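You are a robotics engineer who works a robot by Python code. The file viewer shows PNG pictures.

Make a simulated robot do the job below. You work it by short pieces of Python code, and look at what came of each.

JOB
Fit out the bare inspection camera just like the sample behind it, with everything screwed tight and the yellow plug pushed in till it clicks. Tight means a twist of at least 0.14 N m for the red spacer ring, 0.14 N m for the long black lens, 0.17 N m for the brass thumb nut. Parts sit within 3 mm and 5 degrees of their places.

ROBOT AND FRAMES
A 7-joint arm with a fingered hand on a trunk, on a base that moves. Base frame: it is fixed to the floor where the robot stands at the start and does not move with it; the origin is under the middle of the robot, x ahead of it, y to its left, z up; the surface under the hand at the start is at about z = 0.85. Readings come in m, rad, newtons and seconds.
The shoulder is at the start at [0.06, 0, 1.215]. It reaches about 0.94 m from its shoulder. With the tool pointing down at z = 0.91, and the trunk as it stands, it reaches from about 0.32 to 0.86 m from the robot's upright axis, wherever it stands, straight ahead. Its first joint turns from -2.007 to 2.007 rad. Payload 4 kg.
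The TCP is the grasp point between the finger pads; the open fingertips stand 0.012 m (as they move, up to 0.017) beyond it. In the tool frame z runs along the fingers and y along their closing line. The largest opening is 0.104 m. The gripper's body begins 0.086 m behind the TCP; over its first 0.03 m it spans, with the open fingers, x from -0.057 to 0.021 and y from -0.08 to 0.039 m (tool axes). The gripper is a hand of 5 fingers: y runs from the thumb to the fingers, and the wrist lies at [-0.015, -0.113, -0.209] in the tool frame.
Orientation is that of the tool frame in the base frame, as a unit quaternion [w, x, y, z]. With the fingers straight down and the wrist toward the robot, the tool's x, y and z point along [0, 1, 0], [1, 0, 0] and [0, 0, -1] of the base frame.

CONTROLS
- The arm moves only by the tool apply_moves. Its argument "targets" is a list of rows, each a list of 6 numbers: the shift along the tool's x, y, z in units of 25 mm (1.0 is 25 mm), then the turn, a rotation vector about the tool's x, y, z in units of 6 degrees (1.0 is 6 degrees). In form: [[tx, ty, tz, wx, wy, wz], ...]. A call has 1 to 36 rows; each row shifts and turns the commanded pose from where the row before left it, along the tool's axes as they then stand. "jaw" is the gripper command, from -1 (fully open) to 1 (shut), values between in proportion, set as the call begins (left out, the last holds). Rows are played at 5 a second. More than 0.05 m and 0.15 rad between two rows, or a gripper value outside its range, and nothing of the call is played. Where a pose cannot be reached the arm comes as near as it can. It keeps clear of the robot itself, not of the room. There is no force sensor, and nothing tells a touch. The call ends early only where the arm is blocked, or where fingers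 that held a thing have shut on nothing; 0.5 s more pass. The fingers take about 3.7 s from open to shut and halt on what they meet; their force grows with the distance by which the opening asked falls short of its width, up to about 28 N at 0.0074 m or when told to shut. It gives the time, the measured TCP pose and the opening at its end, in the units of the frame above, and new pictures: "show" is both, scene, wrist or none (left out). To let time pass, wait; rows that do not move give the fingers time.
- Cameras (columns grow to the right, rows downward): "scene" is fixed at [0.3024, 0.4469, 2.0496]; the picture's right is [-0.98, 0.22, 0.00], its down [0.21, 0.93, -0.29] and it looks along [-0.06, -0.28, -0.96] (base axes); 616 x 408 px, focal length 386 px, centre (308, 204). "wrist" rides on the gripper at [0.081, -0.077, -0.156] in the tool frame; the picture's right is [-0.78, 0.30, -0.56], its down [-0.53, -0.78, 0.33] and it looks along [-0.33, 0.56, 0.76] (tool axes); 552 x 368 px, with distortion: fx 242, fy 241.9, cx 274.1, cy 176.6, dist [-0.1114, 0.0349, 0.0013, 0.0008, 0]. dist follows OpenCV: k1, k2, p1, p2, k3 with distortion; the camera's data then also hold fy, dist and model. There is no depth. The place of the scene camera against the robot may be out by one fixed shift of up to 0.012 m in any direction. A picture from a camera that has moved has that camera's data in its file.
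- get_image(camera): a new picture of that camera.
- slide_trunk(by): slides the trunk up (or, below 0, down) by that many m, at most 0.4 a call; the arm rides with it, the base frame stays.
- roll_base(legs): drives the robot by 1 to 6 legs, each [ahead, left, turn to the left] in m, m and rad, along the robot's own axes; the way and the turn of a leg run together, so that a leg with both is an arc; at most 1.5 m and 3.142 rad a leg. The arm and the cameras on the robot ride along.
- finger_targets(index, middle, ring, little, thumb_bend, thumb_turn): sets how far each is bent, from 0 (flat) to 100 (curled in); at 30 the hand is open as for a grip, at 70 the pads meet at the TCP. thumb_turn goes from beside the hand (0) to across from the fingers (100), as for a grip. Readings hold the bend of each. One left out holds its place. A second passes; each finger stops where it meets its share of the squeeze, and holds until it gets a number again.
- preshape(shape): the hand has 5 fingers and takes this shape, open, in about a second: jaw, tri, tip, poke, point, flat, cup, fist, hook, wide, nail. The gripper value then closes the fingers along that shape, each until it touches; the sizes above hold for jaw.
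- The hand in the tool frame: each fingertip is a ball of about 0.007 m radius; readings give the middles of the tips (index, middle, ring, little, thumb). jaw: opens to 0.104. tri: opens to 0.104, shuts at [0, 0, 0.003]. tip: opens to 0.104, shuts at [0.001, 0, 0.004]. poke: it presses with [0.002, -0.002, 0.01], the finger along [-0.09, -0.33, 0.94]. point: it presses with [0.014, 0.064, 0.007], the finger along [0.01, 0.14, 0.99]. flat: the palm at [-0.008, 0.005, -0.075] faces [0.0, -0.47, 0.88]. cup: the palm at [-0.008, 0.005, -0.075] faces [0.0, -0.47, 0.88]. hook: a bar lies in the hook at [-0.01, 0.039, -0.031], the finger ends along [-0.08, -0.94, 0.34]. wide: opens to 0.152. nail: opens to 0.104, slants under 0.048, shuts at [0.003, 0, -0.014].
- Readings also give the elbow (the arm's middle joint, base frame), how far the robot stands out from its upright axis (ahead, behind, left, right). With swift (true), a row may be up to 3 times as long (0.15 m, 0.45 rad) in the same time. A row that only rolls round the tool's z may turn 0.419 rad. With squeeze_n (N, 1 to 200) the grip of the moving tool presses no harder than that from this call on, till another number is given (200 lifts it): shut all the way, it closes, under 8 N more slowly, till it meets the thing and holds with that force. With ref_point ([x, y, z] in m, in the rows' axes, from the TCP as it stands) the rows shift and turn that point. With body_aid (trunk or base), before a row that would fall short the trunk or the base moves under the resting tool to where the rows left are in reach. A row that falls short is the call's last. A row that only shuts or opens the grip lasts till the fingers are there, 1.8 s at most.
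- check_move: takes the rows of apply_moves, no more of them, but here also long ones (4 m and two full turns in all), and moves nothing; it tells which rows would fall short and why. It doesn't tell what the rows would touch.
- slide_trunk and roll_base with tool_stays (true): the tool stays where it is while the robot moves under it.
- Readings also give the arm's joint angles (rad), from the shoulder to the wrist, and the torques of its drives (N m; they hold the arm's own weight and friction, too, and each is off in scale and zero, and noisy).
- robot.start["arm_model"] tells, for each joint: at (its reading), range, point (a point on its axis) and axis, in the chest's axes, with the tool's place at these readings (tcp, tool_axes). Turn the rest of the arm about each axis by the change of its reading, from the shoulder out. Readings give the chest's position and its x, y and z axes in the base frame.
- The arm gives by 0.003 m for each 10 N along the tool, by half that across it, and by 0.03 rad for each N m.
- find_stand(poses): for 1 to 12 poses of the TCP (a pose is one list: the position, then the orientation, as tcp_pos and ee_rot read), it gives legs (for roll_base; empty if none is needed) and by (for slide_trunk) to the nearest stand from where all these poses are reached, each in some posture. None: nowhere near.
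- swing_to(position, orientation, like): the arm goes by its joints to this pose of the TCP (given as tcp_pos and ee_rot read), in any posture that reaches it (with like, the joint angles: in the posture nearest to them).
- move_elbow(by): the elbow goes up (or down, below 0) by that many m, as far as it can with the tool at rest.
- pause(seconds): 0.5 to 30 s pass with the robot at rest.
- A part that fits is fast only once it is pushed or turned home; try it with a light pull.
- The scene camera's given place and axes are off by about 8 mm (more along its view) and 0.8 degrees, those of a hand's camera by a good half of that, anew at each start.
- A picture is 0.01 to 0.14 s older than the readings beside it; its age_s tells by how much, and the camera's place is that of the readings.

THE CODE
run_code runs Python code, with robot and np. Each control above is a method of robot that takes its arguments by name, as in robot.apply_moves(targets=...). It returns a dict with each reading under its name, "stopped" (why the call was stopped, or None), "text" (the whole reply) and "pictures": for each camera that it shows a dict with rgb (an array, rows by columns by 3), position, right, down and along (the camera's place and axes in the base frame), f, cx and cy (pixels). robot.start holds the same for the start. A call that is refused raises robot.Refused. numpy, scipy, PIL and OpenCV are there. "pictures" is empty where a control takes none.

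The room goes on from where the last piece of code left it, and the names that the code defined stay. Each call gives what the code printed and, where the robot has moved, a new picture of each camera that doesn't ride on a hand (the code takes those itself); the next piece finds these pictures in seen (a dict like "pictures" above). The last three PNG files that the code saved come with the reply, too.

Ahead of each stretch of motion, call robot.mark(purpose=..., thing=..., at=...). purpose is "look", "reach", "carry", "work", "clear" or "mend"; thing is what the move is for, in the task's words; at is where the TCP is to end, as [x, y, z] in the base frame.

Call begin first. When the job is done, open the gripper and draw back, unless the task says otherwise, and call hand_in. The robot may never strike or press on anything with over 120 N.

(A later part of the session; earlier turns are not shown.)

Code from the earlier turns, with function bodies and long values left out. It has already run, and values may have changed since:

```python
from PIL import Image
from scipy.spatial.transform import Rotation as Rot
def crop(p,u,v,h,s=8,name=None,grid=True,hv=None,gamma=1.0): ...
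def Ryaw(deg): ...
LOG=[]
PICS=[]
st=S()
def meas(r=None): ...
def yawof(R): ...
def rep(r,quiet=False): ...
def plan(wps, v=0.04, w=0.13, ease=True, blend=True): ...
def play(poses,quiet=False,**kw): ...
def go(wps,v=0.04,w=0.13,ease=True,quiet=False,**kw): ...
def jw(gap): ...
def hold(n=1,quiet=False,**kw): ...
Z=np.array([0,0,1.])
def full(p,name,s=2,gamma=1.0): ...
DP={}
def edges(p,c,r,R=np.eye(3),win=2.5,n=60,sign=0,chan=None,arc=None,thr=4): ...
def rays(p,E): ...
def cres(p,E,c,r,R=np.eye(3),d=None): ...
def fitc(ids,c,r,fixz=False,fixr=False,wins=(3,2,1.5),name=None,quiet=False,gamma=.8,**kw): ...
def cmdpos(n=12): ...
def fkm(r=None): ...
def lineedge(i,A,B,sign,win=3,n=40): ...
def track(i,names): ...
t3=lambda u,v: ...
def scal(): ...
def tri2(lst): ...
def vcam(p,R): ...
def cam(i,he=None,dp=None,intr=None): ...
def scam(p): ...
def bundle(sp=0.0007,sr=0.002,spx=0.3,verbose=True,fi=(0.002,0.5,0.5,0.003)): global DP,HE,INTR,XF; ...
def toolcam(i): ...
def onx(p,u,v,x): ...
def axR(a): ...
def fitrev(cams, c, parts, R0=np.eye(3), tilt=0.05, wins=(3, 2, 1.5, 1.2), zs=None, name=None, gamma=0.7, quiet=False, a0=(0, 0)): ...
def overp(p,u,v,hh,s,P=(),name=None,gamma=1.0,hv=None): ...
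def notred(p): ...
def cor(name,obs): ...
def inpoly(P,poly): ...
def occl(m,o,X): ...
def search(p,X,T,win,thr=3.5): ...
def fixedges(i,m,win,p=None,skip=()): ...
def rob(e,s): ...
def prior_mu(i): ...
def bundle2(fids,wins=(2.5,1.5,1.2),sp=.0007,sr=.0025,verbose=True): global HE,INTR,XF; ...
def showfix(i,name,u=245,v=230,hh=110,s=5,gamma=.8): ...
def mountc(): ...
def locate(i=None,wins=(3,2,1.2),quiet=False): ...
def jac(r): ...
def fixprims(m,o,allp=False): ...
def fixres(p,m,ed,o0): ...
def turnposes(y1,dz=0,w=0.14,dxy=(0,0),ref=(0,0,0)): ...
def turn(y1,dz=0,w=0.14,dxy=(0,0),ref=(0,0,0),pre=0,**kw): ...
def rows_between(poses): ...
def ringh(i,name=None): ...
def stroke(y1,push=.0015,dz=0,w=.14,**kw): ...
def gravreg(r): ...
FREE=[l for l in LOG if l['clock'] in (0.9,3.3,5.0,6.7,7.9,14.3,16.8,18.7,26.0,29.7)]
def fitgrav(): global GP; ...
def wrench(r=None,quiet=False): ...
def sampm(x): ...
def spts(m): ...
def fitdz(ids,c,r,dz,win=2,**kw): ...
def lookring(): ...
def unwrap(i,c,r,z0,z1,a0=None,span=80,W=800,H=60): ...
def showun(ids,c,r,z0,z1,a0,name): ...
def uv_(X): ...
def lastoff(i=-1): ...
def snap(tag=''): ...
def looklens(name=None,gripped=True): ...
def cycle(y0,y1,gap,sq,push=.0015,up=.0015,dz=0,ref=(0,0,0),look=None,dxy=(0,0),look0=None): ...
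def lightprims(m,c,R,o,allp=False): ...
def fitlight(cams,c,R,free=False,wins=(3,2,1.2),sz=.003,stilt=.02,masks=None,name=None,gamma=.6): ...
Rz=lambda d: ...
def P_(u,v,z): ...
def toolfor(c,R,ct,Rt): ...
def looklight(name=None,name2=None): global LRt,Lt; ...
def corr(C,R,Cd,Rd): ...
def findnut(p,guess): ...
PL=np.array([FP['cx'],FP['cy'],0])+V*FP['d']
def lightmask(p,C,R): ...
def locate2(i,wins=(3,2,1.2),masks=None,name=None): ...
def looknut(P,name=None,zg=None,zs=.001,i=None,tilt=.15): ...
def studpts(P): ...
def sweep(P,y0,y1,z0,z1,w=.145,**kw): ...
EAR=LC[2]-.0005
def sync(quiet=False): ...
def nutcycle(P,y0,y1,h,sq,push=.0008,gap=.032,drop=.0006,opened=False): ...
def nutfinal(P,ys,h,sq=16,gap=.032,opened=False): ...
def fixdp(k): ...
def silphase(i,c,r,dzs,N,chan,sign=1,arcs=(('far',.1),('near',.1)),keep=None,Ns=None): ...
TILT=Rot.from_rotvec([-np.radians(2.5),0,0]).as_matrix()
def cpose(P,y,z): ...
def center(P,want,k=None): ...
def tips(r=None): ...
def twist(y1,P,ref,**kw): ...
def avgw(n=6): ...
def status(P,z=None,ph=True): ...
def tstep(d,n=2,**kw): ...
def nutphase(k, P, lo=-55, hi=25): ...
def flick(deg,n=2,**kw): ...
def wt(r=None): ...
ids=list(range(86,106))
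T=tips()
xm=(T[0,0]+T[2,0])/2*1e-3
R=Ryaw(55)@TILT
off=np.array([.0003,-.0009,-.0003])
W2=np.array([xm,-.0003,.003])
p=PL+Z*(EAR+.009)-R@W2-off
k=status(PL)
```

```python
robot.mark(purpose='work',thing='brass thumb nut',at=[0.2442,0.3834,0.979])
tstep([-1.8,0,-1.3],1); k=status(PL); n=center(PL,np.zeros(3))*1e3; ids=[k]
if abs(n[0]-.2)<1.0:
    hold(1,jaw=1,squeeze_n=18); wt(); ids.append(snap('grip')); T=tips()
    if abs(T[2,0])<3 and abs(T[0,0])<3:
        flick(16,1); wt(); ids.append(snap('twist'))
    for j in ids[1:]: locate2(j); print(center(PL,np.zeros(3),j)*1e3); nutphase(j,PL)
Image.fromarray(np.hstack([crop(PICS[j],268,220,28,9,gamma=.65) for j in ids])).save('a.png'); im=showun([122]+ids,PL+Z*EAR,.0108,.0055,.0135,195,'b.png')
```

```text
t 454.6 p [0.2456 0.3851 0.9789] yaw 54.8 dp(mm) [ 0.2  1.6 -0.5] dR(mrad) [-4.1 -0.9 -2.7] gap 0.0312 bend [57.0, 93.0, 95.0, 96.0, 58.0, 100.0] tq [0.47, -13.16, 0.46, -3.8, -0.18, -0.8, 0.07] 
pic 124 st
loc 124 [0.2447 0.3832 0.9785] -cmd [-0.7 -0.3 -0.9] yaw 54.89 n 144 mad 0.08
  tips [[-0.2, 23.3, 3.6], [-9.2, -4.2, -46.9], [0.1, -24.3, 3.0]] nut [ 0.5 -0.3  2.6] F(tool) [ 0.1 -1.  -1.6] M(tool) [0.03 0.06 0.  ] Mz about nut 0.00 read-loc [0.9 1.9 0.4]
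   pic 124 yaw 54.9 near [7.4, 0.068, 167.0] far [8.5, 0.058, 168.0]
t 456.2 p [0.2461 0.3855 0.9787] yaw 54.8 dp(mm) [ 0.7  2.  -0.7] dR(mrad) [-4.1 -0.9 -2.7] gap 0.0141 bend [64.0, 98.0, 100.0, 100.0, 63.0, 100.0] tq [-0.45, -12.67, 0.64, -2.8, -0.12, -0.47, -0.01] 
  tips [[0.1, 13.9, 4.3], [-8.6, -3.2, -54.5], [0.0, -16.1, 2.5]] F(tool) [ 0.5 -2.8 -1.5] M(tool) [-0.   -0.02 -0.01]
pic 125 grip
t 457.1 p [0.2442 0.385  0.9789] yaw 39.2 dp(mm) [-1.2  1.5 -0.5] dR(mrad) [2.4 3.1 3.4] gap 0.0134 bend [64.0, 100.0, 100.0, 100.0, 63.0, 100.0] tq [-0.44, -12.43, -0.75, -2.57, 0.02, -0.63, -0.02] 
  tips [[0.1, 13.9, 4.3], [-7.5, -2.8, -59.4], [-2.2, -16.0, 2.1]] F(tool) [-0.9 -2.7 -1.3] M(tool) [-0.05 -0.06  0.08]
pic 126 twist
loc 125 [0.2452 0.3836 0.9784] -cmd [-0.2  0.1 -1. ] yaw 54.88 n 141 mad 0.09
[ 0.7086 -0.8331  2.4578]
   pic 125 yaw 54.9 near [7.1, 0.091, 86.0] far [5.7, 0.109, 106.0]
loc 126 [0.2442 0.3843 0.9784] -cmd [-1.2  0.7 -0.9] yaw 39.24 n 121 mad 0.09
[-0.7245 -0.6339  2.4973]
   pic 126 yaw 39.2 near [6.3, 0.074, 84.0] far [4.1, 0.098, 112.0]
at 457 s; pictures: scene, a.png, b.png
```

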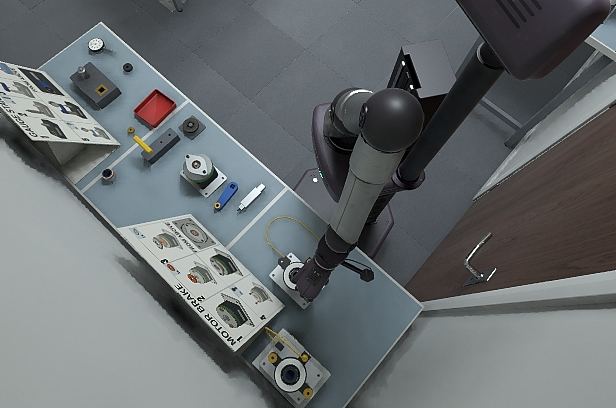

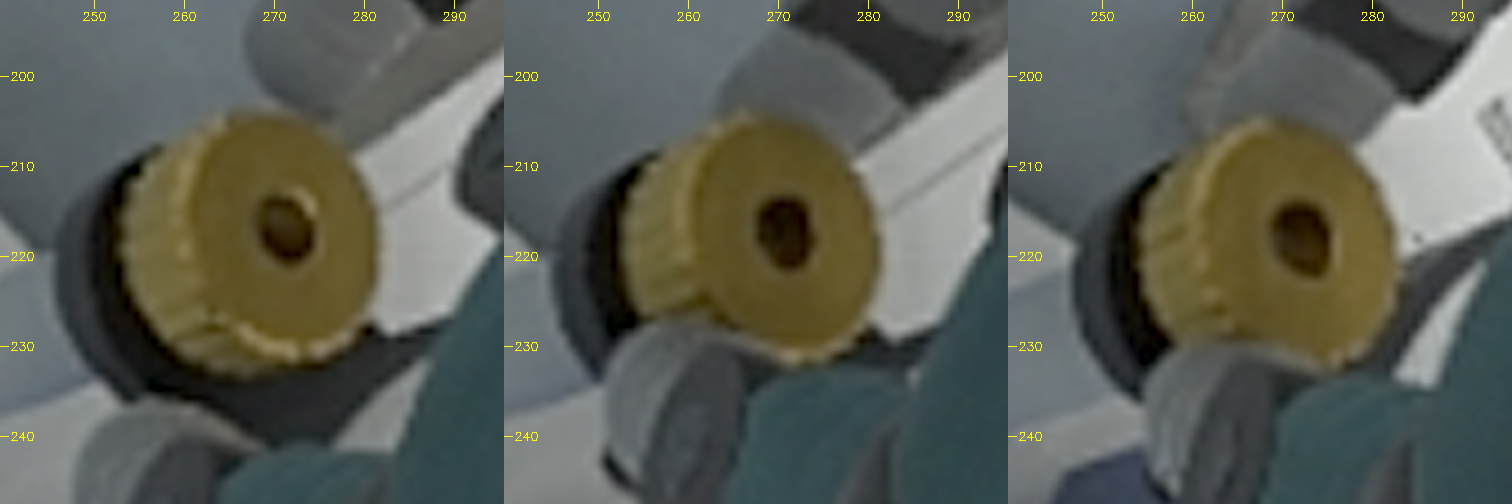

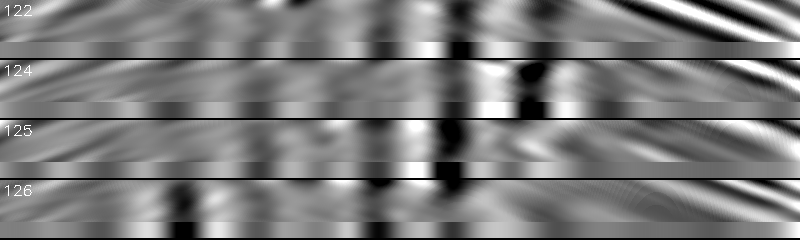

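```python
flick(22,1,jaw=1,squeeze_n=22); wt(); ids.append(snap('twist'))
rep(robot.pause(seconds=.5),True); wt(); ids.append(snap('twist'))
rep(robot.pause(seconds=.5),True); wt(); ids.append(snap('twist'))
for j in ids[-3:]: locate2(j); print(center(PL,np.zeros(3),j)*1e3); nutphase(j,PL)
Image.fromarray(np.hstack([crop(PICS[j],268,220,28,7,gamma=.65) for j in ids[-4:]])).save('a.png'); im=showun([122]+ids,PL+Z*EAR,.0108,.0055,.0135,165,'b.png')
```

```text
t 458.3 p [0.2457 0.3828 0.9784] yaw 16.9 dp(mm) [ 0.3 -0.7 -1. ] dR(mrad) [-3.4  2.  -1.1] gap 0.0131 bend [65.0, 100.0, 100.0, 100.0, 63.0, 100.0] tq [-2.46, -14.04, 0.17, -4.78, -0.25, 0.3, 0.24] 
  tips [[1.3, 12.8, 4.3], [-7.5, -2.8, -59.4], [-4.5, -15.2, 1.5]] F(tool) [ 3.7 -3.6 -1. ] M(tool) [-0.06  0.02  0.14]
pic 127 twist
  tips [[1.3, 12.8, 4.3], [-7.5, -2.8, -59.4], [-2.1, -15.3, 1.9]] F(tool) [ 7.8 -1.1  1.7] M(tool) [0.06 0.01 0.1 ]
pic 128 twist
  tips [[1.3, 12.8, 4.3], [-7.5, -2.8, -59.4], [-2.1, -15.3, 1.9]] F(tool) [ 8.4 -2.3 -0.7] M(tool) [0.04 0.05 0.11]
pic 129 twist
loc 127 [0.246  0.3815 0.9784] -cmd [ 0.6 -2.  -1. ] yaw 17.05 n 73 mad 0.10
[ 2.2641 -1.2773  2.536 ]
   pic 127 yaw 17.1 near [5.1, 0.095, 101.0] far [6.9, 0.074, 68.0]
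loc 128 [0.2467 0.3795 0.9784] -cmd [ 1.4 -4.  -1. ] yaw 16.99 n 75 mad 0.11
[ 4.4041 -1.4063  2.5591]
   pic 128 yaw 17.0 near [5.0, 0.135, 96.0] far [11.5, 0.054, 57.0]
loc 129 [0.2468 0.3794 0.9783] -cmd [ 1.4 -4.1 -1.1] yaw 16.95 n 73 mad 0.10
[ 4.5108 -1.4204  2.4802]
   pic 129 yaw 17.0 near [5.0, 0.134, 97.0] far [7.1, 0.143, 56.0]
at 459 s; pictures: scene, a.png, b.png
```

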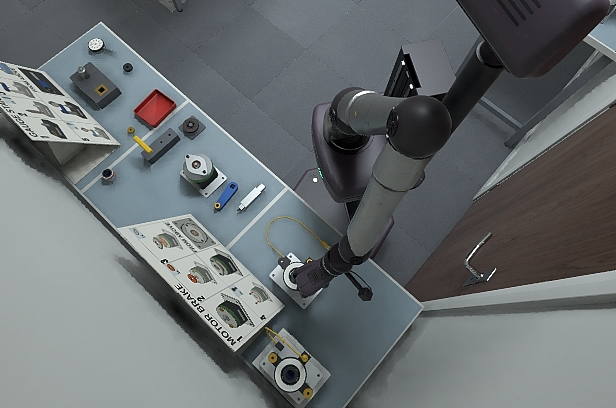

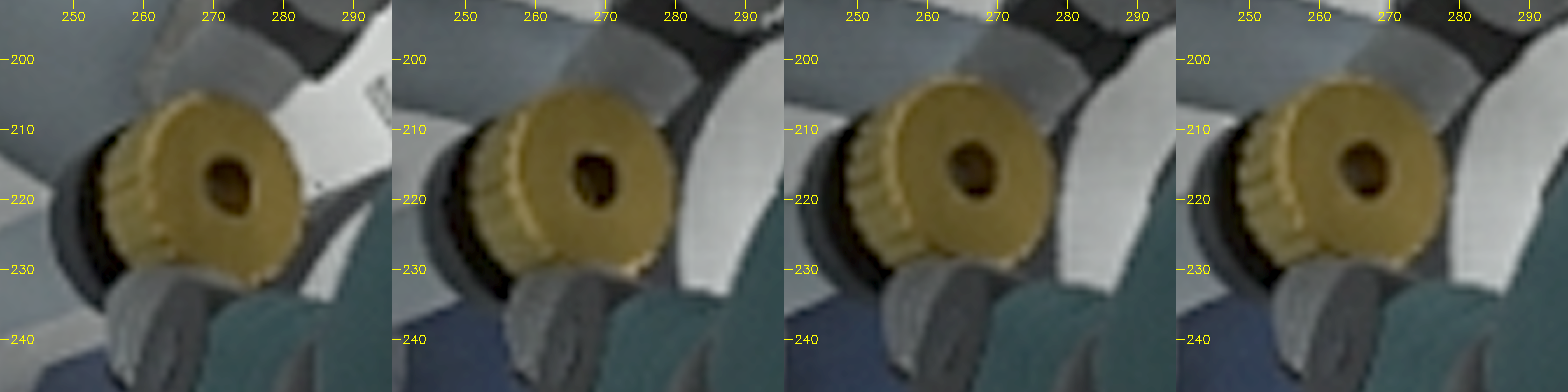

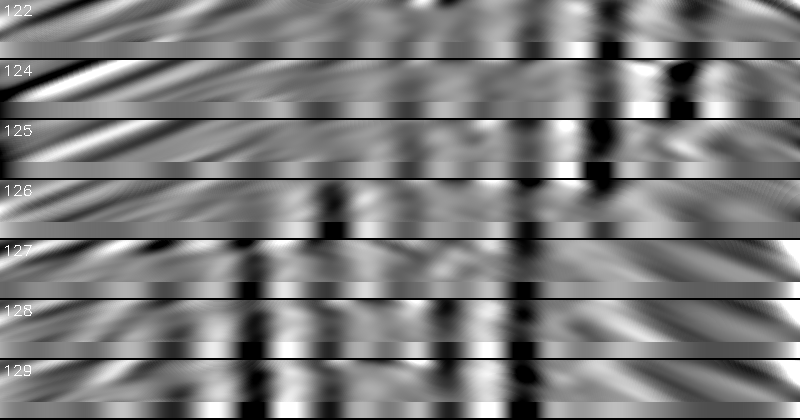

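```python
hold(1,jaw=jw(.026)); wt(); FREE.append(LOG[-1]); sync(); k=status(PL); ids=[k]; n=center(PL,np.zeros(3))*1e3
tstep([n[0],n[1]+.8,0],1,jaw=1,squeeze_n=22); hold(1,jaw=1,squeeze_n=22); wt(); ids.append(snap('grip')); T=tips()
if abs(T[2,0])<3 and abs(T[0,0])<3:
    for s_ in (4,4):
        tstep([0,0,-s_],1); f=wt(); ids.append(snap('pull'))
        if st.r['finger_gap']<.008: break
        rep(robot.pause(seconds=.5),True); wt(); ids.append(snap('pull'))
for j in ids[1:]: locate2(j); print(center(PL,np.zeros(3),j)*1e3)
Image.fromarray(np.hstack([crop(PICS[j],266,222,26,6,gamma=.65) for j in ids])).save('a.png'); im=showun([129]+ids,PL+Z*EAR,.0108,.0055,.0135,165,'b.png')
```

```text
t 460.8 p [0.2449 0.3833 0.9789] yaw 17.0 dp(mm) [-0.5 -0.2 -0.5] dR(mrad) [-2.2  3.6  0.2] gap 0.0255 bend [59.0, 94.0, 96.0, 97.0, 61.0, 100.0] tq [0.12, -13.19, -1.75, -3.7, -0.25, -0.69, 0.04] 
  tips [[-0.1, 20.7, 4.0], [-9.0, -3.2, -48.5], [0.1, -21.3, 3.1]] F(tool) [-0.1 -0.  -0.1] M(tool) [0.   0.01 0.03]
sync dp [-0.1 -0.1  0.3] dR [-0.8  0.8  0.4] res 0.22
pic 130 st
loc 130 [0.2447 0.3828 0.9786] -cmd [-0.6 -0.6 -1.1] yaw 17.08 n 70 mad 0.10
  tips [[-0.1, 20.7, 4.0], [-9.0, -3.2, -48.5], [0.1, -21.3, 3.1]] nut [ 0.6 -0.4  2.7] F(tool) [-0.1 -0.  -0.1] M(tool) [0.   0.01 0.03] Mz about nut 0.03 read-loc [0.2 0.5 0.3]
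   pic 130 yaw 17.1 near [4.9, 0.098, 110.0] far [6.5, 0.066, 121.0]
t 462.2 p [0.245  0.3834 0.9788] yaw 17.0 dp(mm) [-0.5 -0.7 -0.9] dR(mrad) [-1.5  2.8 -0.2] gap 0.0136 bend [64.0, 98.0, 99.0, 100.0, 64.0, 100.0] tq [0.3, -13.68, -1.47, -5.25, -0.33, -0.66, 0.05] 
t 462.8 p [0.2449 0.3835 0.9788] yaw 17.0 dp(mm) [-0.6 -0.6 -0.9] dR(mrad) [-1.5  2.8 -0.2] gap 0.0136 bend [64.0, 100.0, 100.0, 100.0, 64.0, 100.0] tq [-0.23, -14.11, -1.19, -5.43, -0.4, -0.62, 0.09] 
  tips [[0.5, 14.6, 4.5], [-7.4, -2.5, -57.6], [-0.6, -16.2, 3.2]] F(tool) [ 2.2  0.9 -1.1] M(tool) [-0.02 -0.03 -0.  ]
pic 131 grip
t 463.5 p [0.2461 0.3834 0.9801] yaw 17.1 dp(mm) [ 0.6 -0.7 -3.6] dR(mrad) [-3.1  4.   1.4] gap 0.0133 bend [65.0, 100.0, 100.0, 100.0, 64.0, 100.0] tq [-0.46, -17.72, -2.53, -6.45, -0.67, -1.48, 0.27] 
  tips [[0.5, 14.6, 4.5], [-7.4, -2.5, -57.6], [-0.6, -16.2, 3.2]] F(tool) [  1.3  -0.  -11.9] M(tool) [-0.09  0.04  0.08]
pic 132 pull
  tips [[0.5, 14.6, 4.5], [-7.4, -2.5, -57.6], [-0.6, -16.2, 3.2]] F(tool) [  1.5   0.5 -11.9] M(tool) [-0.03  0.03  0.06]
pic 133 pull
t 464.6 p [0.2453 0.3839 0.9842] yaw 17.1 dp(mm) [-0.2 -0.2 -3.5] dR(mrad) [-1.5  2.8  1.4] gap 0.0132 bend [65.0, 100.0, 100.0, 100.0, 64.0, 100.0] tq [0.66, -17.44, -2.69, -6.74, -0.54, -1.66, 0.13] 
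  tips [[0.5, 14.6, 4.5], [-7.4, -2.5, -57.6], [-0.6, -16.2, 3.2]] F(tool) [  0.1   0.8 -11.8] M(tool) [ 0.02 -0.02  0.02]
pic 134 pull
  tips [[0.5, 14.6, 4.5], [-7.4, -2.5, -57.6], [-0.6, -16.2, 3.2]] F(tool) [  0.6   1.  -10.4] M(tool) [-0.03  0.02  0.04]
pic 135 pull
loc 131 [0.2447 0.3831 0.9786] -cmd [-0.7 -1.1 -1.2] yaw 17.05 n 73 mad 0.10
[ 0.4069 -0.5038  2.6655]
loc 132 [0.245  0.3832 0.9803] -cmd [-0.5 -0.9 -3.5] yaw 17.12 n 75 mad 0.10
[ 0.3511 -0.8393  4.3406]
loc 133 [0.2447 0.3834 0.981 ] -cmd [-0.8 -0.7 -2.7] yaw 17.14 n 73 mad 0.11
[ 0.0358 -0.6557  5.1015]
loc 134 [0.2448 0.3835 0.9846] -cmd [-0.7 -0.6 -3.1] yaw 17.14 n 73 mad 0.14
[-0.1215 -0.8879  8.6931]
loc 135 [0.2449 0.3835 0.9849] -cmd [-0.6 -0.6 -2.8] yaw 17.14 n 71 mad 0.11
[-0.1359 -0.9671  9.01  ]
at 465 s; pictures: scene, a.png, b.png
```

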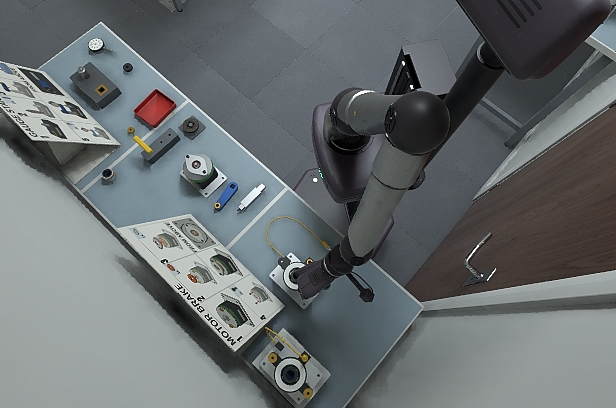

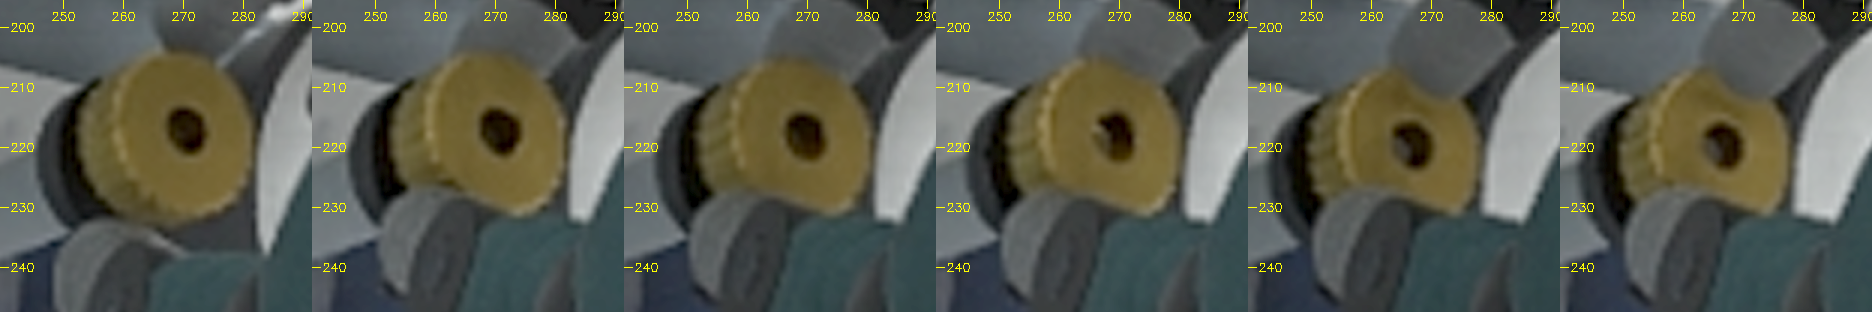

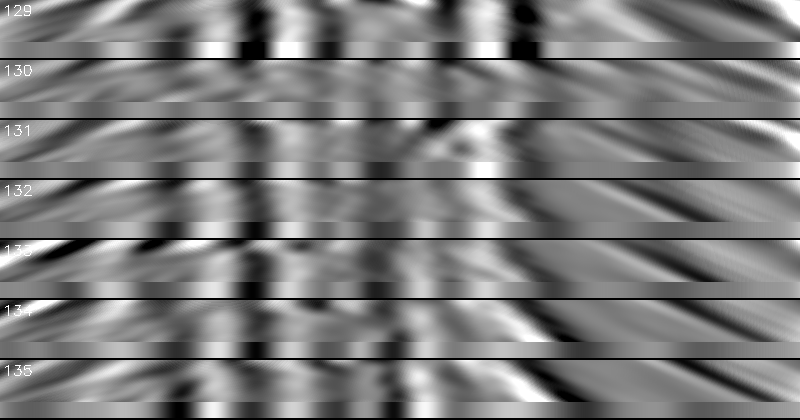

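```python
robot.mark(purpose='reach',thing='brass thumb nut',at=[0.2442,0.3834,0.993])
rep(robot.preshape(shape='tri')); sync(True)
R=Ryaw(80); off=np.array([0,-.0006,-.0004]); NT=EAR+.0142; p=PL+Z*(NT+.0165)-R@np.array([0,.0003,0])-off
P=plan([(st.cp+Z*.012,st.cR),(p,R)],v=.008,w=.12); play(P,jaw=jw(.003),squeeze_n=200); st.y=80; print(tips().tolist())
if st.r['finger_gap']>.005: hold(1,jaw=jw(.003))
FREE.append(LOG[-1]); sync(); k=status(PL)
crop(PICS[k],266,220,40,12,'a.png',gamma=.65);
```

```text
t 466.0 p [0.2461 0.3849 0.9883] yaw 17.0 dp(mm) [0.6 0.8 0.6] dR(mrad) [ 2.9  2.1 -0.2] gap 0.095 bend [33.0, 37.0, 96.0, 98.0, 22.0, 99.0] tq [-0.1, -12.48, -1.4, -3.69, -0.24, -0.57, -0.03] 
t 469.5 p [0.2436 0.3825 0.9966] yaw 80.0 dp(mm) [-0.5 -1.2 -1.4] dR(mrad) [0.2 2.  0.3] gap 0.0482 bend [32.0, 67.0, 95.0, 96.0, 51.0, 100.0] tq [0.75, -11.82, 2.75, -4.31, -0.11, -0.83, 0.02] 
[[7.8, 55.9, 3.2], [-8.9, 11.1, 3.4], [-0.3, -27.7, 3.0]]
t 470.5 p [0.2436 0.3825 0.9966] yaw 80.0 dp(mm) [-0.5 -1.2 -1.4] dR(mrad) [0.2 2.  0.3] gap 0.0353 bend [32.0, 68.0, 95.0, 96.0, 64.0, 100.0] tq [0.25, -12.54, 2.36, -4.34, -0.04, -0.8, 0.02] 
sync dp [-1.8 -0.6  0.1] dR [ 0.7 -1.1 -1.6] res 0.88
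pic 136 st
loc 136 [0.2439 0.3818 0.9975] -cmd [ 1.5 -1.3 -0.6] yaw 80.08 n 196 mad 0.10
  tips [[7.8, 55.9, 3.2], [-10.3, 9.3, 3.9], [-0.4, -15.9, 2.7]] nut [-0.1  1.7 21.6] F(tool) [-0.1 -1.4 -2.1] M(tool) [-0.   -0.01  0.02] Mz about nut 0.02 read-loc [-0.3  0.7 -0.9]
   pic 136 yaw 80.1 near [5.6, 0.108, 119.0] far [3.0, 0.027, 128.0]
at 472 s; pictures: scene, a.png
```

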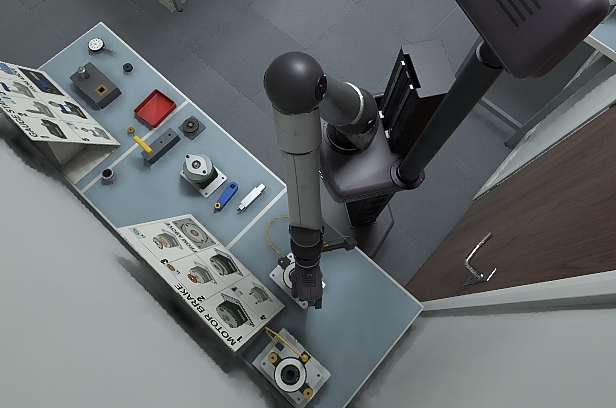

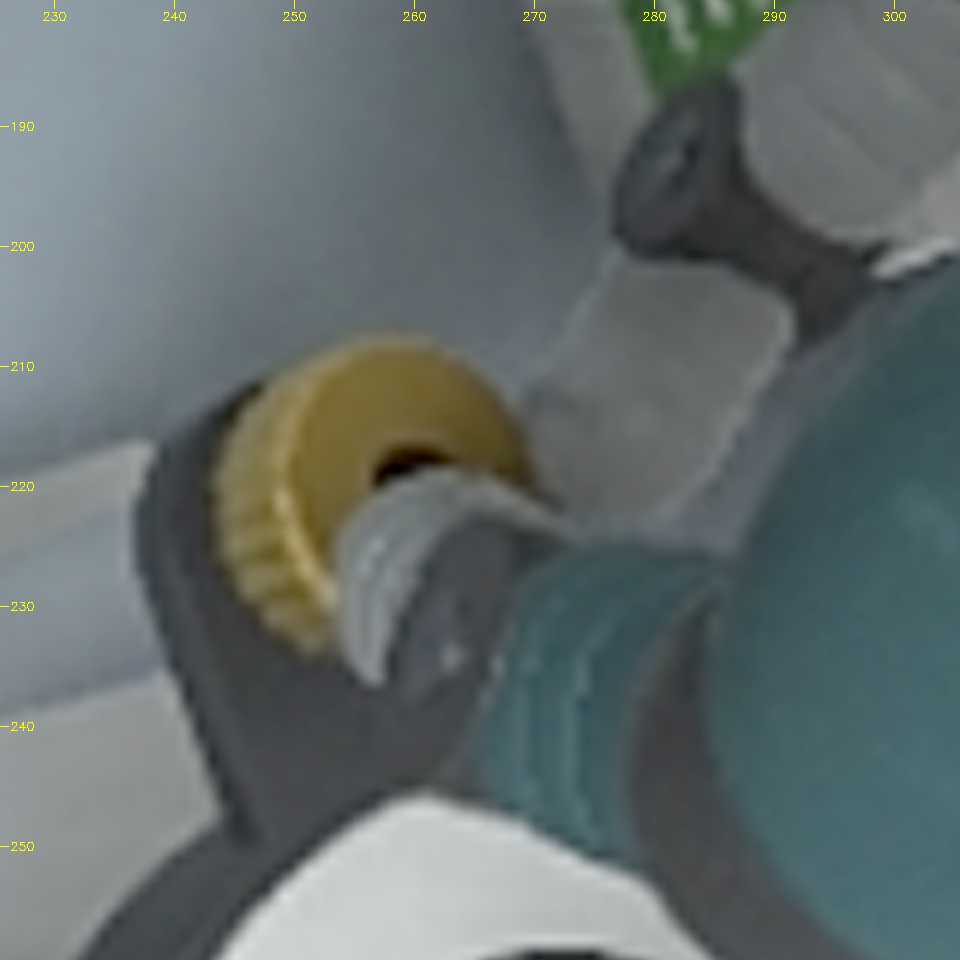

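```python
rep(robot.pause(seconds=.5)); print(tips().tolist())
hold(1,jaw=jw(.002)); print(tips().tolist())
k=snap('x'); full(PICS[k],'a.png',gamma=.8);
```

```text
t 474.8 p [0.2436 0.3825 0.9966] yaw 80.0 dp(mm) [ 1.3 -0.6 -1.5] dR(mrad) [-0.6  3.   1.8] gap 0.0055 bend [69.0, 70.0, 96.0, 97.0, 68.0, 100.0] tq [-0.07, -12.25, 2.38, -4.31, -0.08, -0.81, 0.01] 
[[8.5, 9.1, 4.4], [-8.5, 7.3, 3.3], [-0.4, -9.3, 2.3]]
t 475.6 p [0.2436 0.3824 0.9966] yaw 80.0 dp(mm) [ 1.3 -0.7 -1.5] dR(mrad) [-0.6  3.   1.8] gap 0.0 bend [70.0, 72.0, 97.0, 99.0, 70.0, 100.0] tq [0.03, -12.22, 2.35, -4.31, -0.09, -0.86, 0.04] 
[[10.2, 2.8, 3.5], [-10.8, 0.3, 1.7], [-0.5, 0.2, 1.2]]
pic 137 x
at 476 s; pictures: scene, a.png
```

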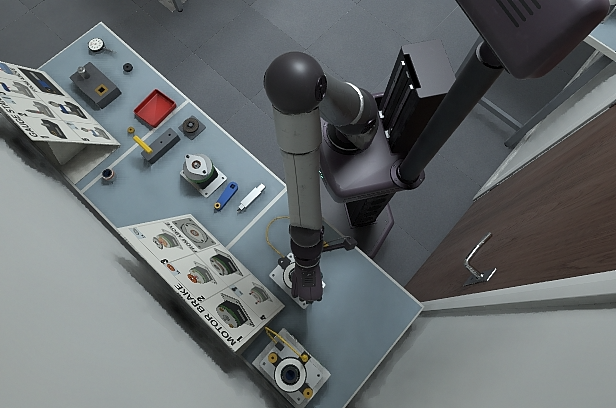

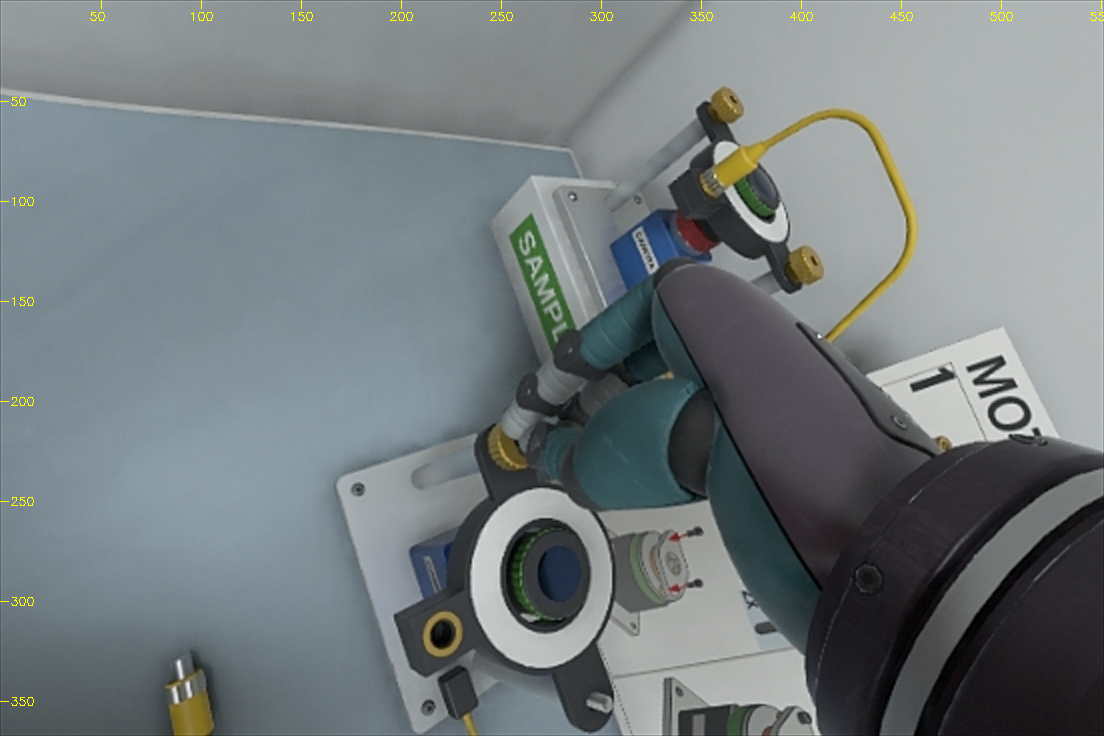

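```python
hold(1,jaw=jw(.004)); print(tips().tolist())
if st.r['finger_gap']>.007 or st.r['finger_gap']<.002: rep(robot.pause(seconds=1)); print(tips().tolist())
sync(); k=status(PL,ph=False)
crop(PICS[k],266,220,40,12,'a.png',gamma=.65);
```

```text
t 476.8 p [0.2436 0.3825 0.9966] yaw 80.0 dp(mm) [ 1.3 -0.6 -1.5] dR(mrad) [-0.6  3.   1.8] gap 0.0036 bend [68.0, 68.0, 95.0, 96.0, 68.0, 100.0] tq [0.04, -12.48, 2.27, -4.18, -0.08, -0.8, 0.0] 
[[8.6, 8.5, 3.8], [-7.4, 8.7, 4.1], [-0.2, -9.8, 3.3]]
sync dp [ 0.5 -0.1  0.3] dR [0.2 0.  0.9] res 0.32
pic 138 st
loc 138 [0.2439 0.3818 0.9975] -cmd [ 1.  -1.2 -1. ] yaw 80.08 n 193 mad 0.10
  tips [[8.6, 8.5, 3.8], [-7.4, 8.7, 4.1], [-0.2, -9.8, 3.3]] nut [-0.1  1.7 21.6] F(tool) [ 0.  -1.2 -1.8] M(tool) [-0.02 -0.02 -0.  ] Mz about nut -0.00 read-loc [-0.3  0.7 -0.9]
at 477 s; pictures: scene, a.png
```

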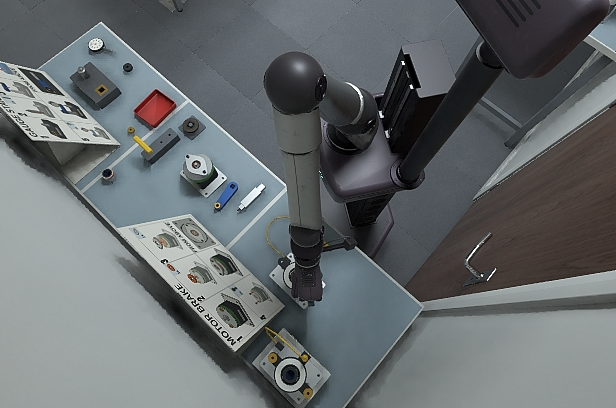

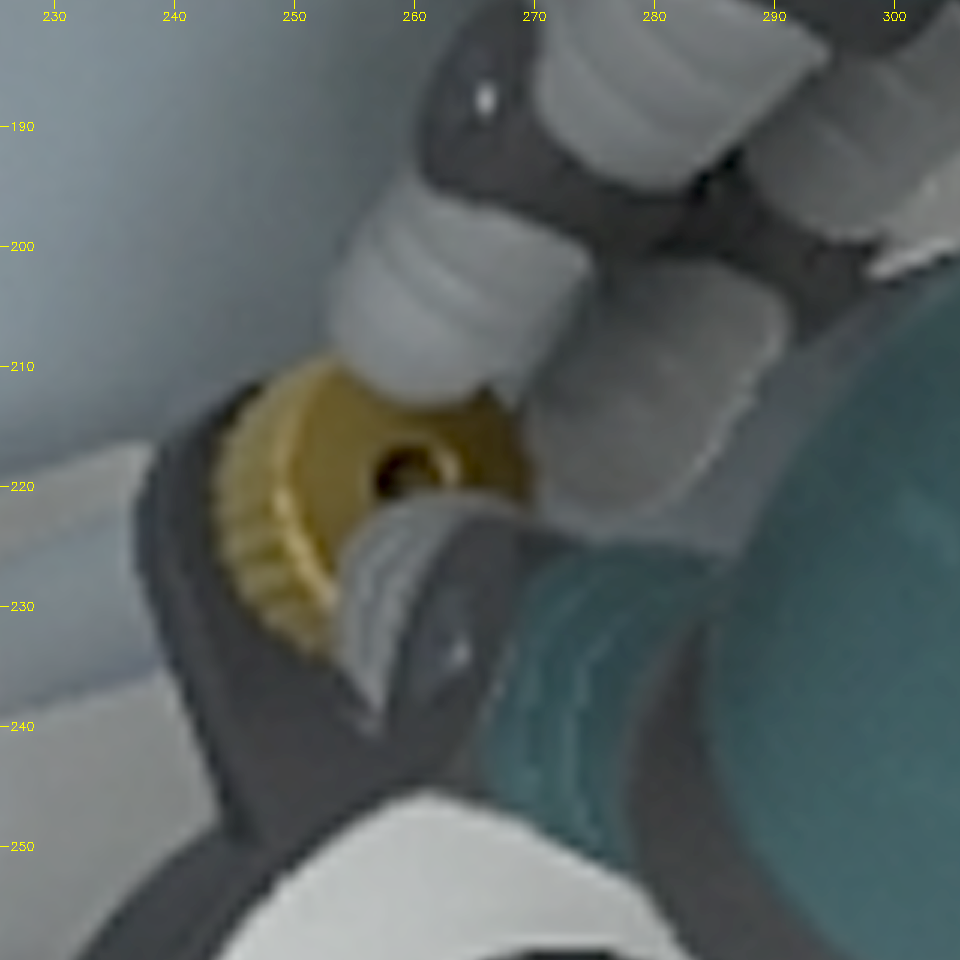

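```python
robot.mark(purpose='work',thing='brass thumb nut',at=[0.2442,0.3834,0.990])
tstep([-.3,1,13],3); ids=[138,status(PL)]
Image.fromarray(np.hstack([crop(PICS[j],264,220,30,12,gamma=.65) for j in ids[-2:]])).save('a.png')
```

```text
t 478.0 p [0.2434 0.3849 0.9924] yaw 80.1 dp(mm) [0.1 1.  6.9] dR(mrad) [ 4.9 -1.5  2.9] gap 0.0044 bend [68.0, 70.0, 95.0, 96.0, 68.0, 100.0] tq [1.03, -7.47, -1.09, -1.24, -0.02, 0.84, -0.16] 
pic 139 st
loc 139 [0.2433 0.3844 0.9923] -cmd [-0.1  0.5  6.8] yaw 80.15 n 187 mad 0.10
  tips [[7.4, 9.0, 4.0], [-9.3, 7.2, 2.2], [-1.3, -10.6, 2.7]] nut [-1.  -0.9 16.4] F(tool) [-2.5 -1.6 14.2] M(tool) [ 0.05 -0.    0.07] Mz about nut 0.07 read-loc [0.1 0.5 0.1]
   pic 139 yaw 80.2 near [4.7, 0.031, 119.0] far [nan, 0.0, 4.0]
at 478 s; pictures: scene, a.png
```

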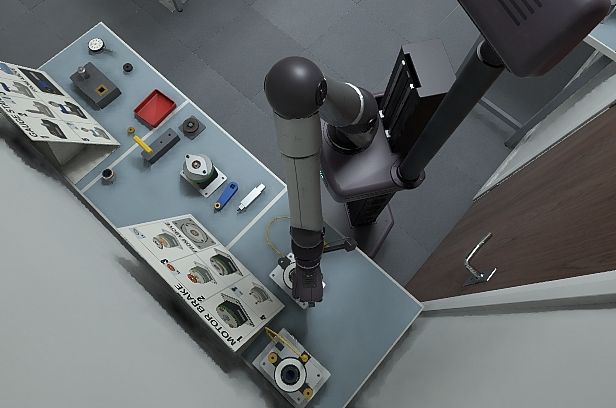

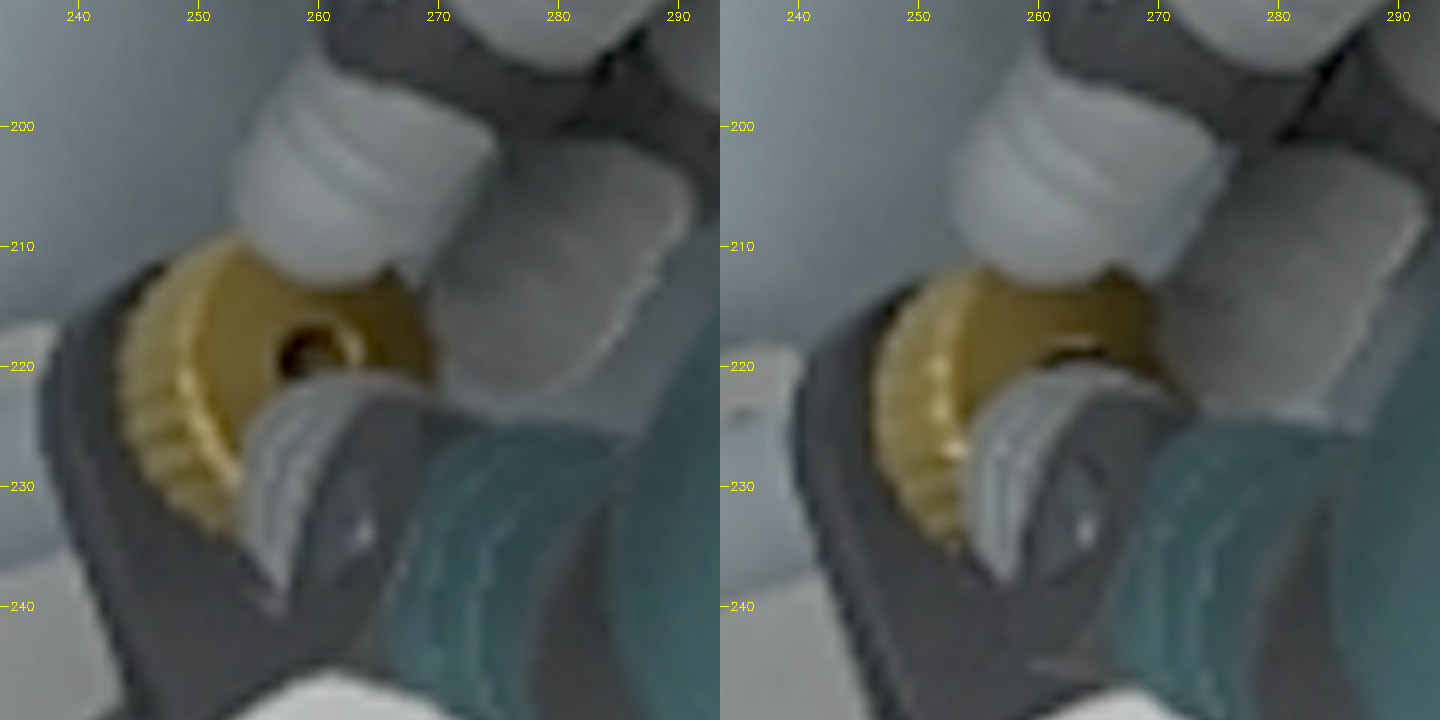

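```python
tstep([0,-.5,10],2); ids.append(status(PL))
Image.fromarray(np.hstack([crop(PICS[j],264,220,30,12,gamma=.65) for j in ids[-2:]])).save('a.png')
```

```text
t 479.1 p [0.2445 0.3848 0.9925] yaw 80.1 dp(mm) [ 1.2  1.4 17. ] dR(mrad) [ 10.  -12.    2.9] gap 0.0063 bend [70.0, 71.0, 95.0, 96.0, 68.0, 100.0] tq [0.0, 2.36, -3.62, 3.61, 0.06, 3.16, -0.26] 
pic 140 st
loc 140 [0.2428 0.3846 0.9918] -cmd [-0.5  1.2 16.3] yaw 80.18 n 181 mad 0.12
  tips [[7.5, 8.5, 3.6], [-9.3, 7.2, 2.2], [-1.3, -10.6, 2.7]] nut [-1.4 -1.1 15.9] F(tool) [-1.   2.4 42.8] M(tool) [0.1  0.01 0.14] Mz about nut 0.14 read-loc [1.7 0.2 0.7]
   pic 140 yaw 80.2 near [5.4, 0.087, 115.0] far [nan, 0.0, 0.0]
at 479 s; pictures: scene, a.png
```

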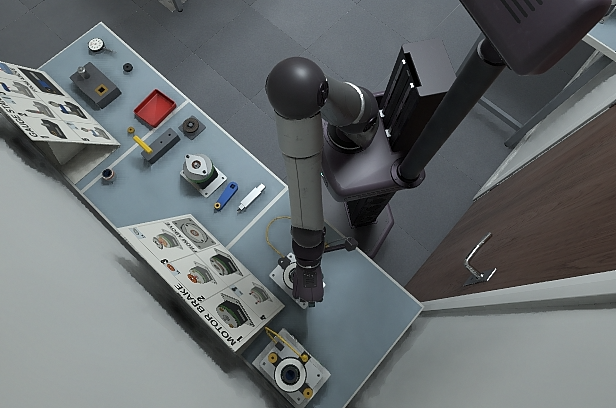

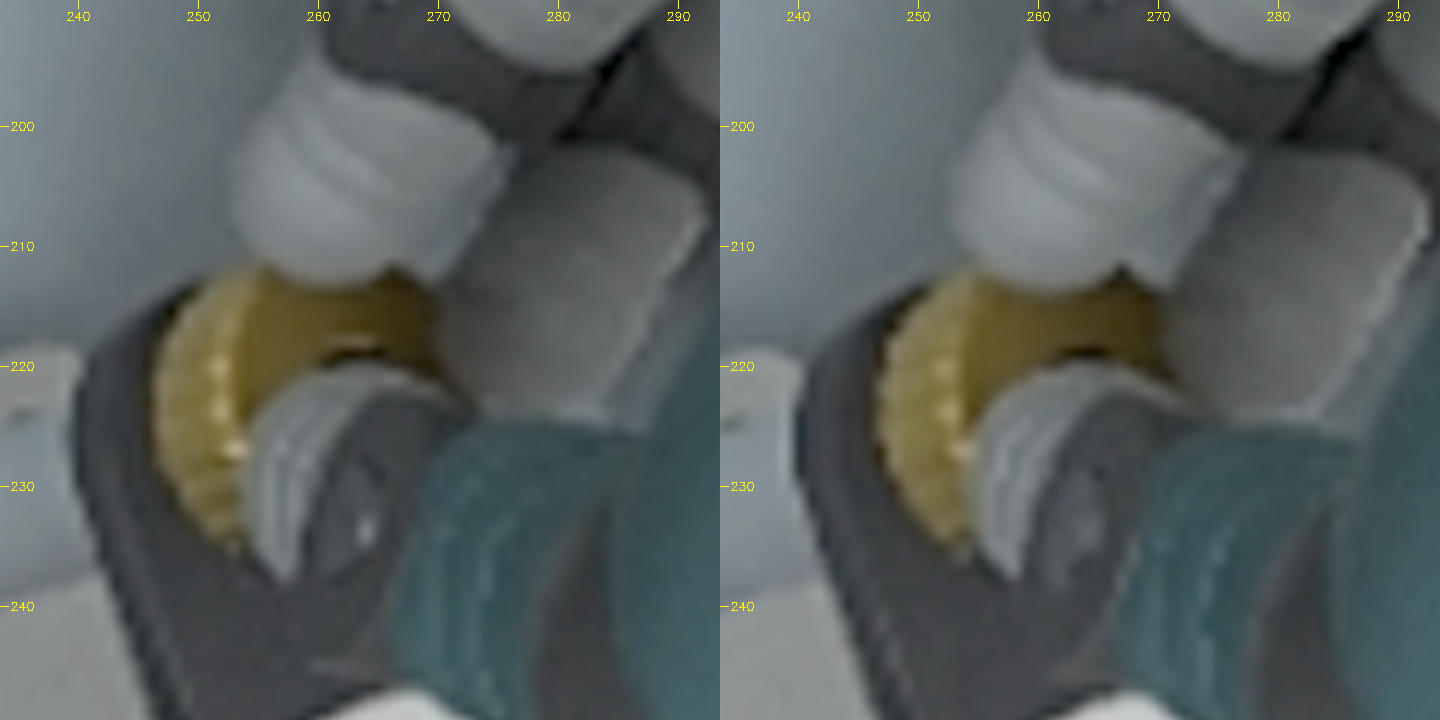

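```python
for _ in range(2):
    flick(11,1); ids.append(status(PL))
    if np.abs(center(PL,np.zeros(3))[:2]).max()>.0035: break
Image.fromarray(np.hstack([crop(PICS[j],262,222,24,10,gamma=.65) for j in ids[-3:]])).save('a.png'); im=showun([136]+ids,PL+Z*EAR,.0108,.0055,.0135,195,'b.png')
```

```text
t 479.9 p [0.2404 0.385  0.9902] yaw 68.9 dp(mm) [-2.9  1.6 14.7] dR(mrad) [ 6.2 -4.4 -1. ] gap 0.0057 bend [71.0, 72.0, 100.0, 100.0, 68.0, 100.0] tq [0.77, 1.8, -2.55, 1.82, 0.08, 1.89, -0.4] 
pic 141 st
loc 141 [0.2412 0.3834 0.9905] -cmd [-2.1  0.  15. ] yaw 69.07 n 159 mad 0.11
  tips [[9.0, 6.7, 2.7], [-9.2, 2.0, 0.4], [-4.1, -8.0, 0.4]] nut [-2.8  1.  14.6] F(tool) [-2.9  5.8 39.1] M(tool) [ 0.02 -0.04  0.  ] Mz about nut 0.02 read-loc [-0.8  1.6 -0.3]
   pic 141 yaw 69.1 near [5.5, 0.135, 119.0] far [nan, 0.0, 15.0]
t 480.8 p [0.2411 0.386  0.9909] yaw 58.4 dp(mm) [-2.2  2.6 15.4] dR(mrad) [ 7.  -7.5  8. ] gap 0.0047 bend [71.0, 72.0, 100.0, 100.0, 68.0, 100.0] tq [2.3, 2.26, -2.9, 2.2, 0.31, 2.01, -0.29] 
pic 142 st
loc 142 [0.2406 0.3845 0.9907] -cmd [-2.6  1.1 15.2] yaw 58.59 n 141 mad 0.09
  tips [[8.6, 4.3, 3.1], [-9.3, 4.3, 1.5], [-5.2, -8.3, 1.1]] nut [-3.6  0.8 14.8] F(tool) [-4.4  4.4 37.1] M(tool) [0.12 0.02 0.15] Mz about nut 0.17 read-loc [0.5 1.5 0.2]
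   pic 142 yaw 58.6 near [3.6, 0.097, 106.0] far [nan, 0.0, 7.0]
at 481 s; pictures: scene, a.png, b.png
```

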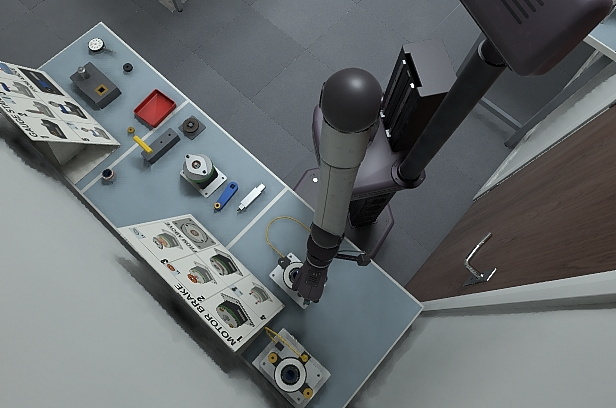

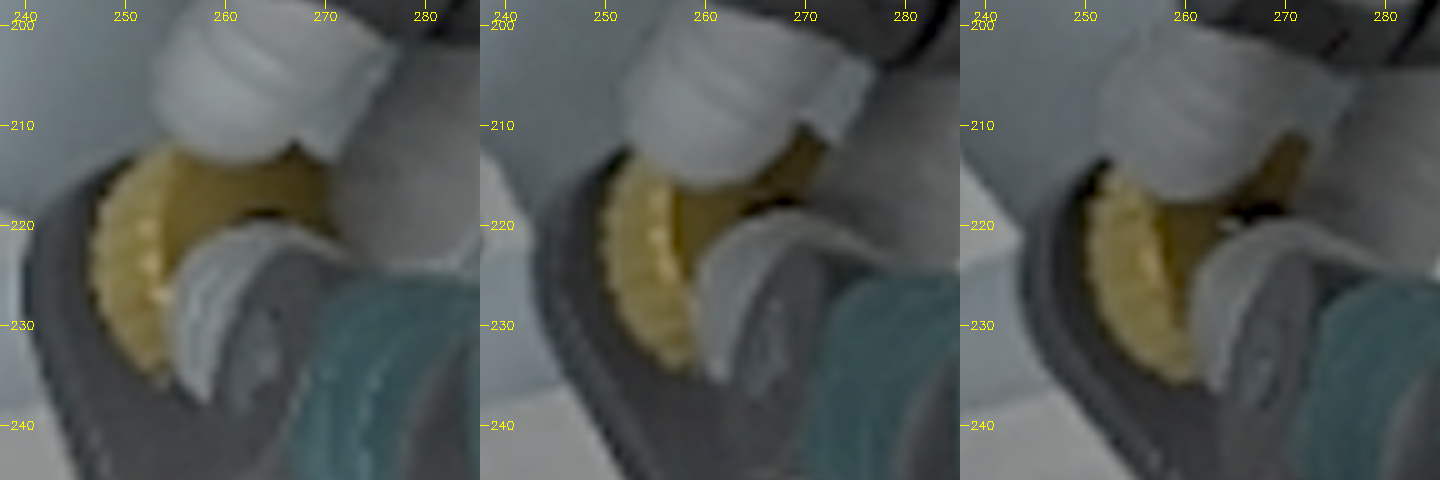

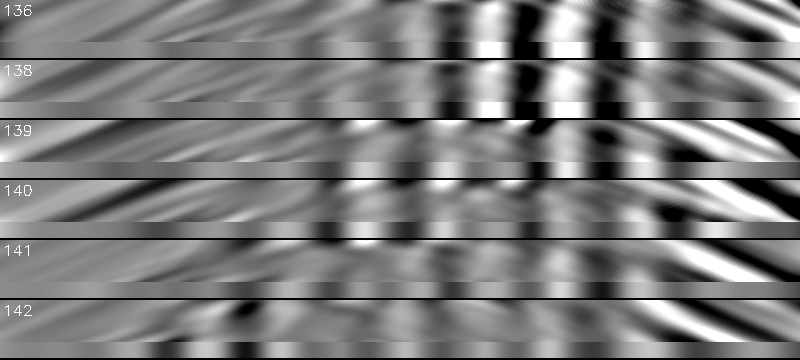

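```python
def twistp(deg,d=(0,0,0),**kw):
    # turn about the vertical through the commanded TCP, with a shift given in the level tool axes (mm)
    n=int(np.ceil(abs(np.radians(deg))/.148)); p0,R0=st.cp.copy(),st.cR.copy(); H=Ryaw(yawof(R0)-deg/2); st.y-=deg
    return play([(p0+H@np.array(d)*1e-3*(j+1)/n,Rot.from_rotvec([0,0,-np.radians(deg)*(j+1)/n]).as_matrix()@R0) for j in range(n)],**kw)
twistp(11,(-3,0,3)); ids.append(status(PL)); n=center(PL,np.zeros(3))*1e3
if np.abs(n[:2]).max()<4:
    twistp(11,(np.clip(n[0]+1,-2,2),0,2)); ids.append(status(PL))
Image.fromarray(np.hstack([crop(PICS[j],262,222,24,10,gamma=.65) for j in ids[-3:]])).save('a.png'); im=showun([136]+ids,PL+Z*EAR,.0108,.0055,.0135,195,'b.png')
```

```text
t 482.1 p [0.2412 0.3863 0.9905] yaw 47.5 dp(mm) [-4.4  4.7 18. ] dR(mrad) [10.8 -7.7 10.2] gap 0.0053 bend [71.0, 72.0, 100.0, 100.0, 68.0, 100.0] tq [4.8, 6.76, -4.91, 5.16, 0.57, 2.02, -0.59] 
pic 143 st
loc 143 [0.2408 0.3848 0.9902] -cmd [-4.9  3.2 17.7] yaw 47.62 n 136 mad 0.09
  tips [[9.6, 3.7, 2.7], [-8.6, 5.7, 0.1], [-5.9, -6.8, 0.9]] nut [-3.5  1.1 14.3] F(tool) [-9.5  6.9 47. ] M(tool) [ 0.14 -0.01  0.12] Mz about nut 0.13 read-loc [0.4 1.5 0.3]
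   pic 143 yaw 47.6 near [1.6, 0.108, 109.0] far [nan, 0.0, 9.0]
t 483.2 p [0.2418 0.3868 0.9897] yaw 37.0 dp(mm) [-5.2  6.7 19.2] dR(mrad) [13.8 -1.5 18.5] gap 0.007 bend [71.0, 72.0, 100.0, 100.0, 67.0, 100.0] tq [6.9, 10.75, -5.44, 8.91, 0.75, 1.22, -0.7] 
pic 144 st
loc 144 [0.241  0.3857 0.9898] -cmd [-5.9  5.7 19.4] yaw 37.08 n 122 mad 0.08
  tips [[9.3, 2.8, 2.3], [-9.0, 5.2, 0.3], [-7.5, -7.2, 0.2]] nut [-3.9  1.  13.9] F(tool) [-13.4  10.6  56.6] M(tool) [ 0.06 -0.04  0.23] Mz about nut 0.26 read-loc [ 0.8  1.1 -0.1]
   pic 144 yaw 37.1 near [10.8, 0.119, 109.0] far [nan, 0.0, 10.0]
at 483 s; pictures: scene, a.png, b.png
```

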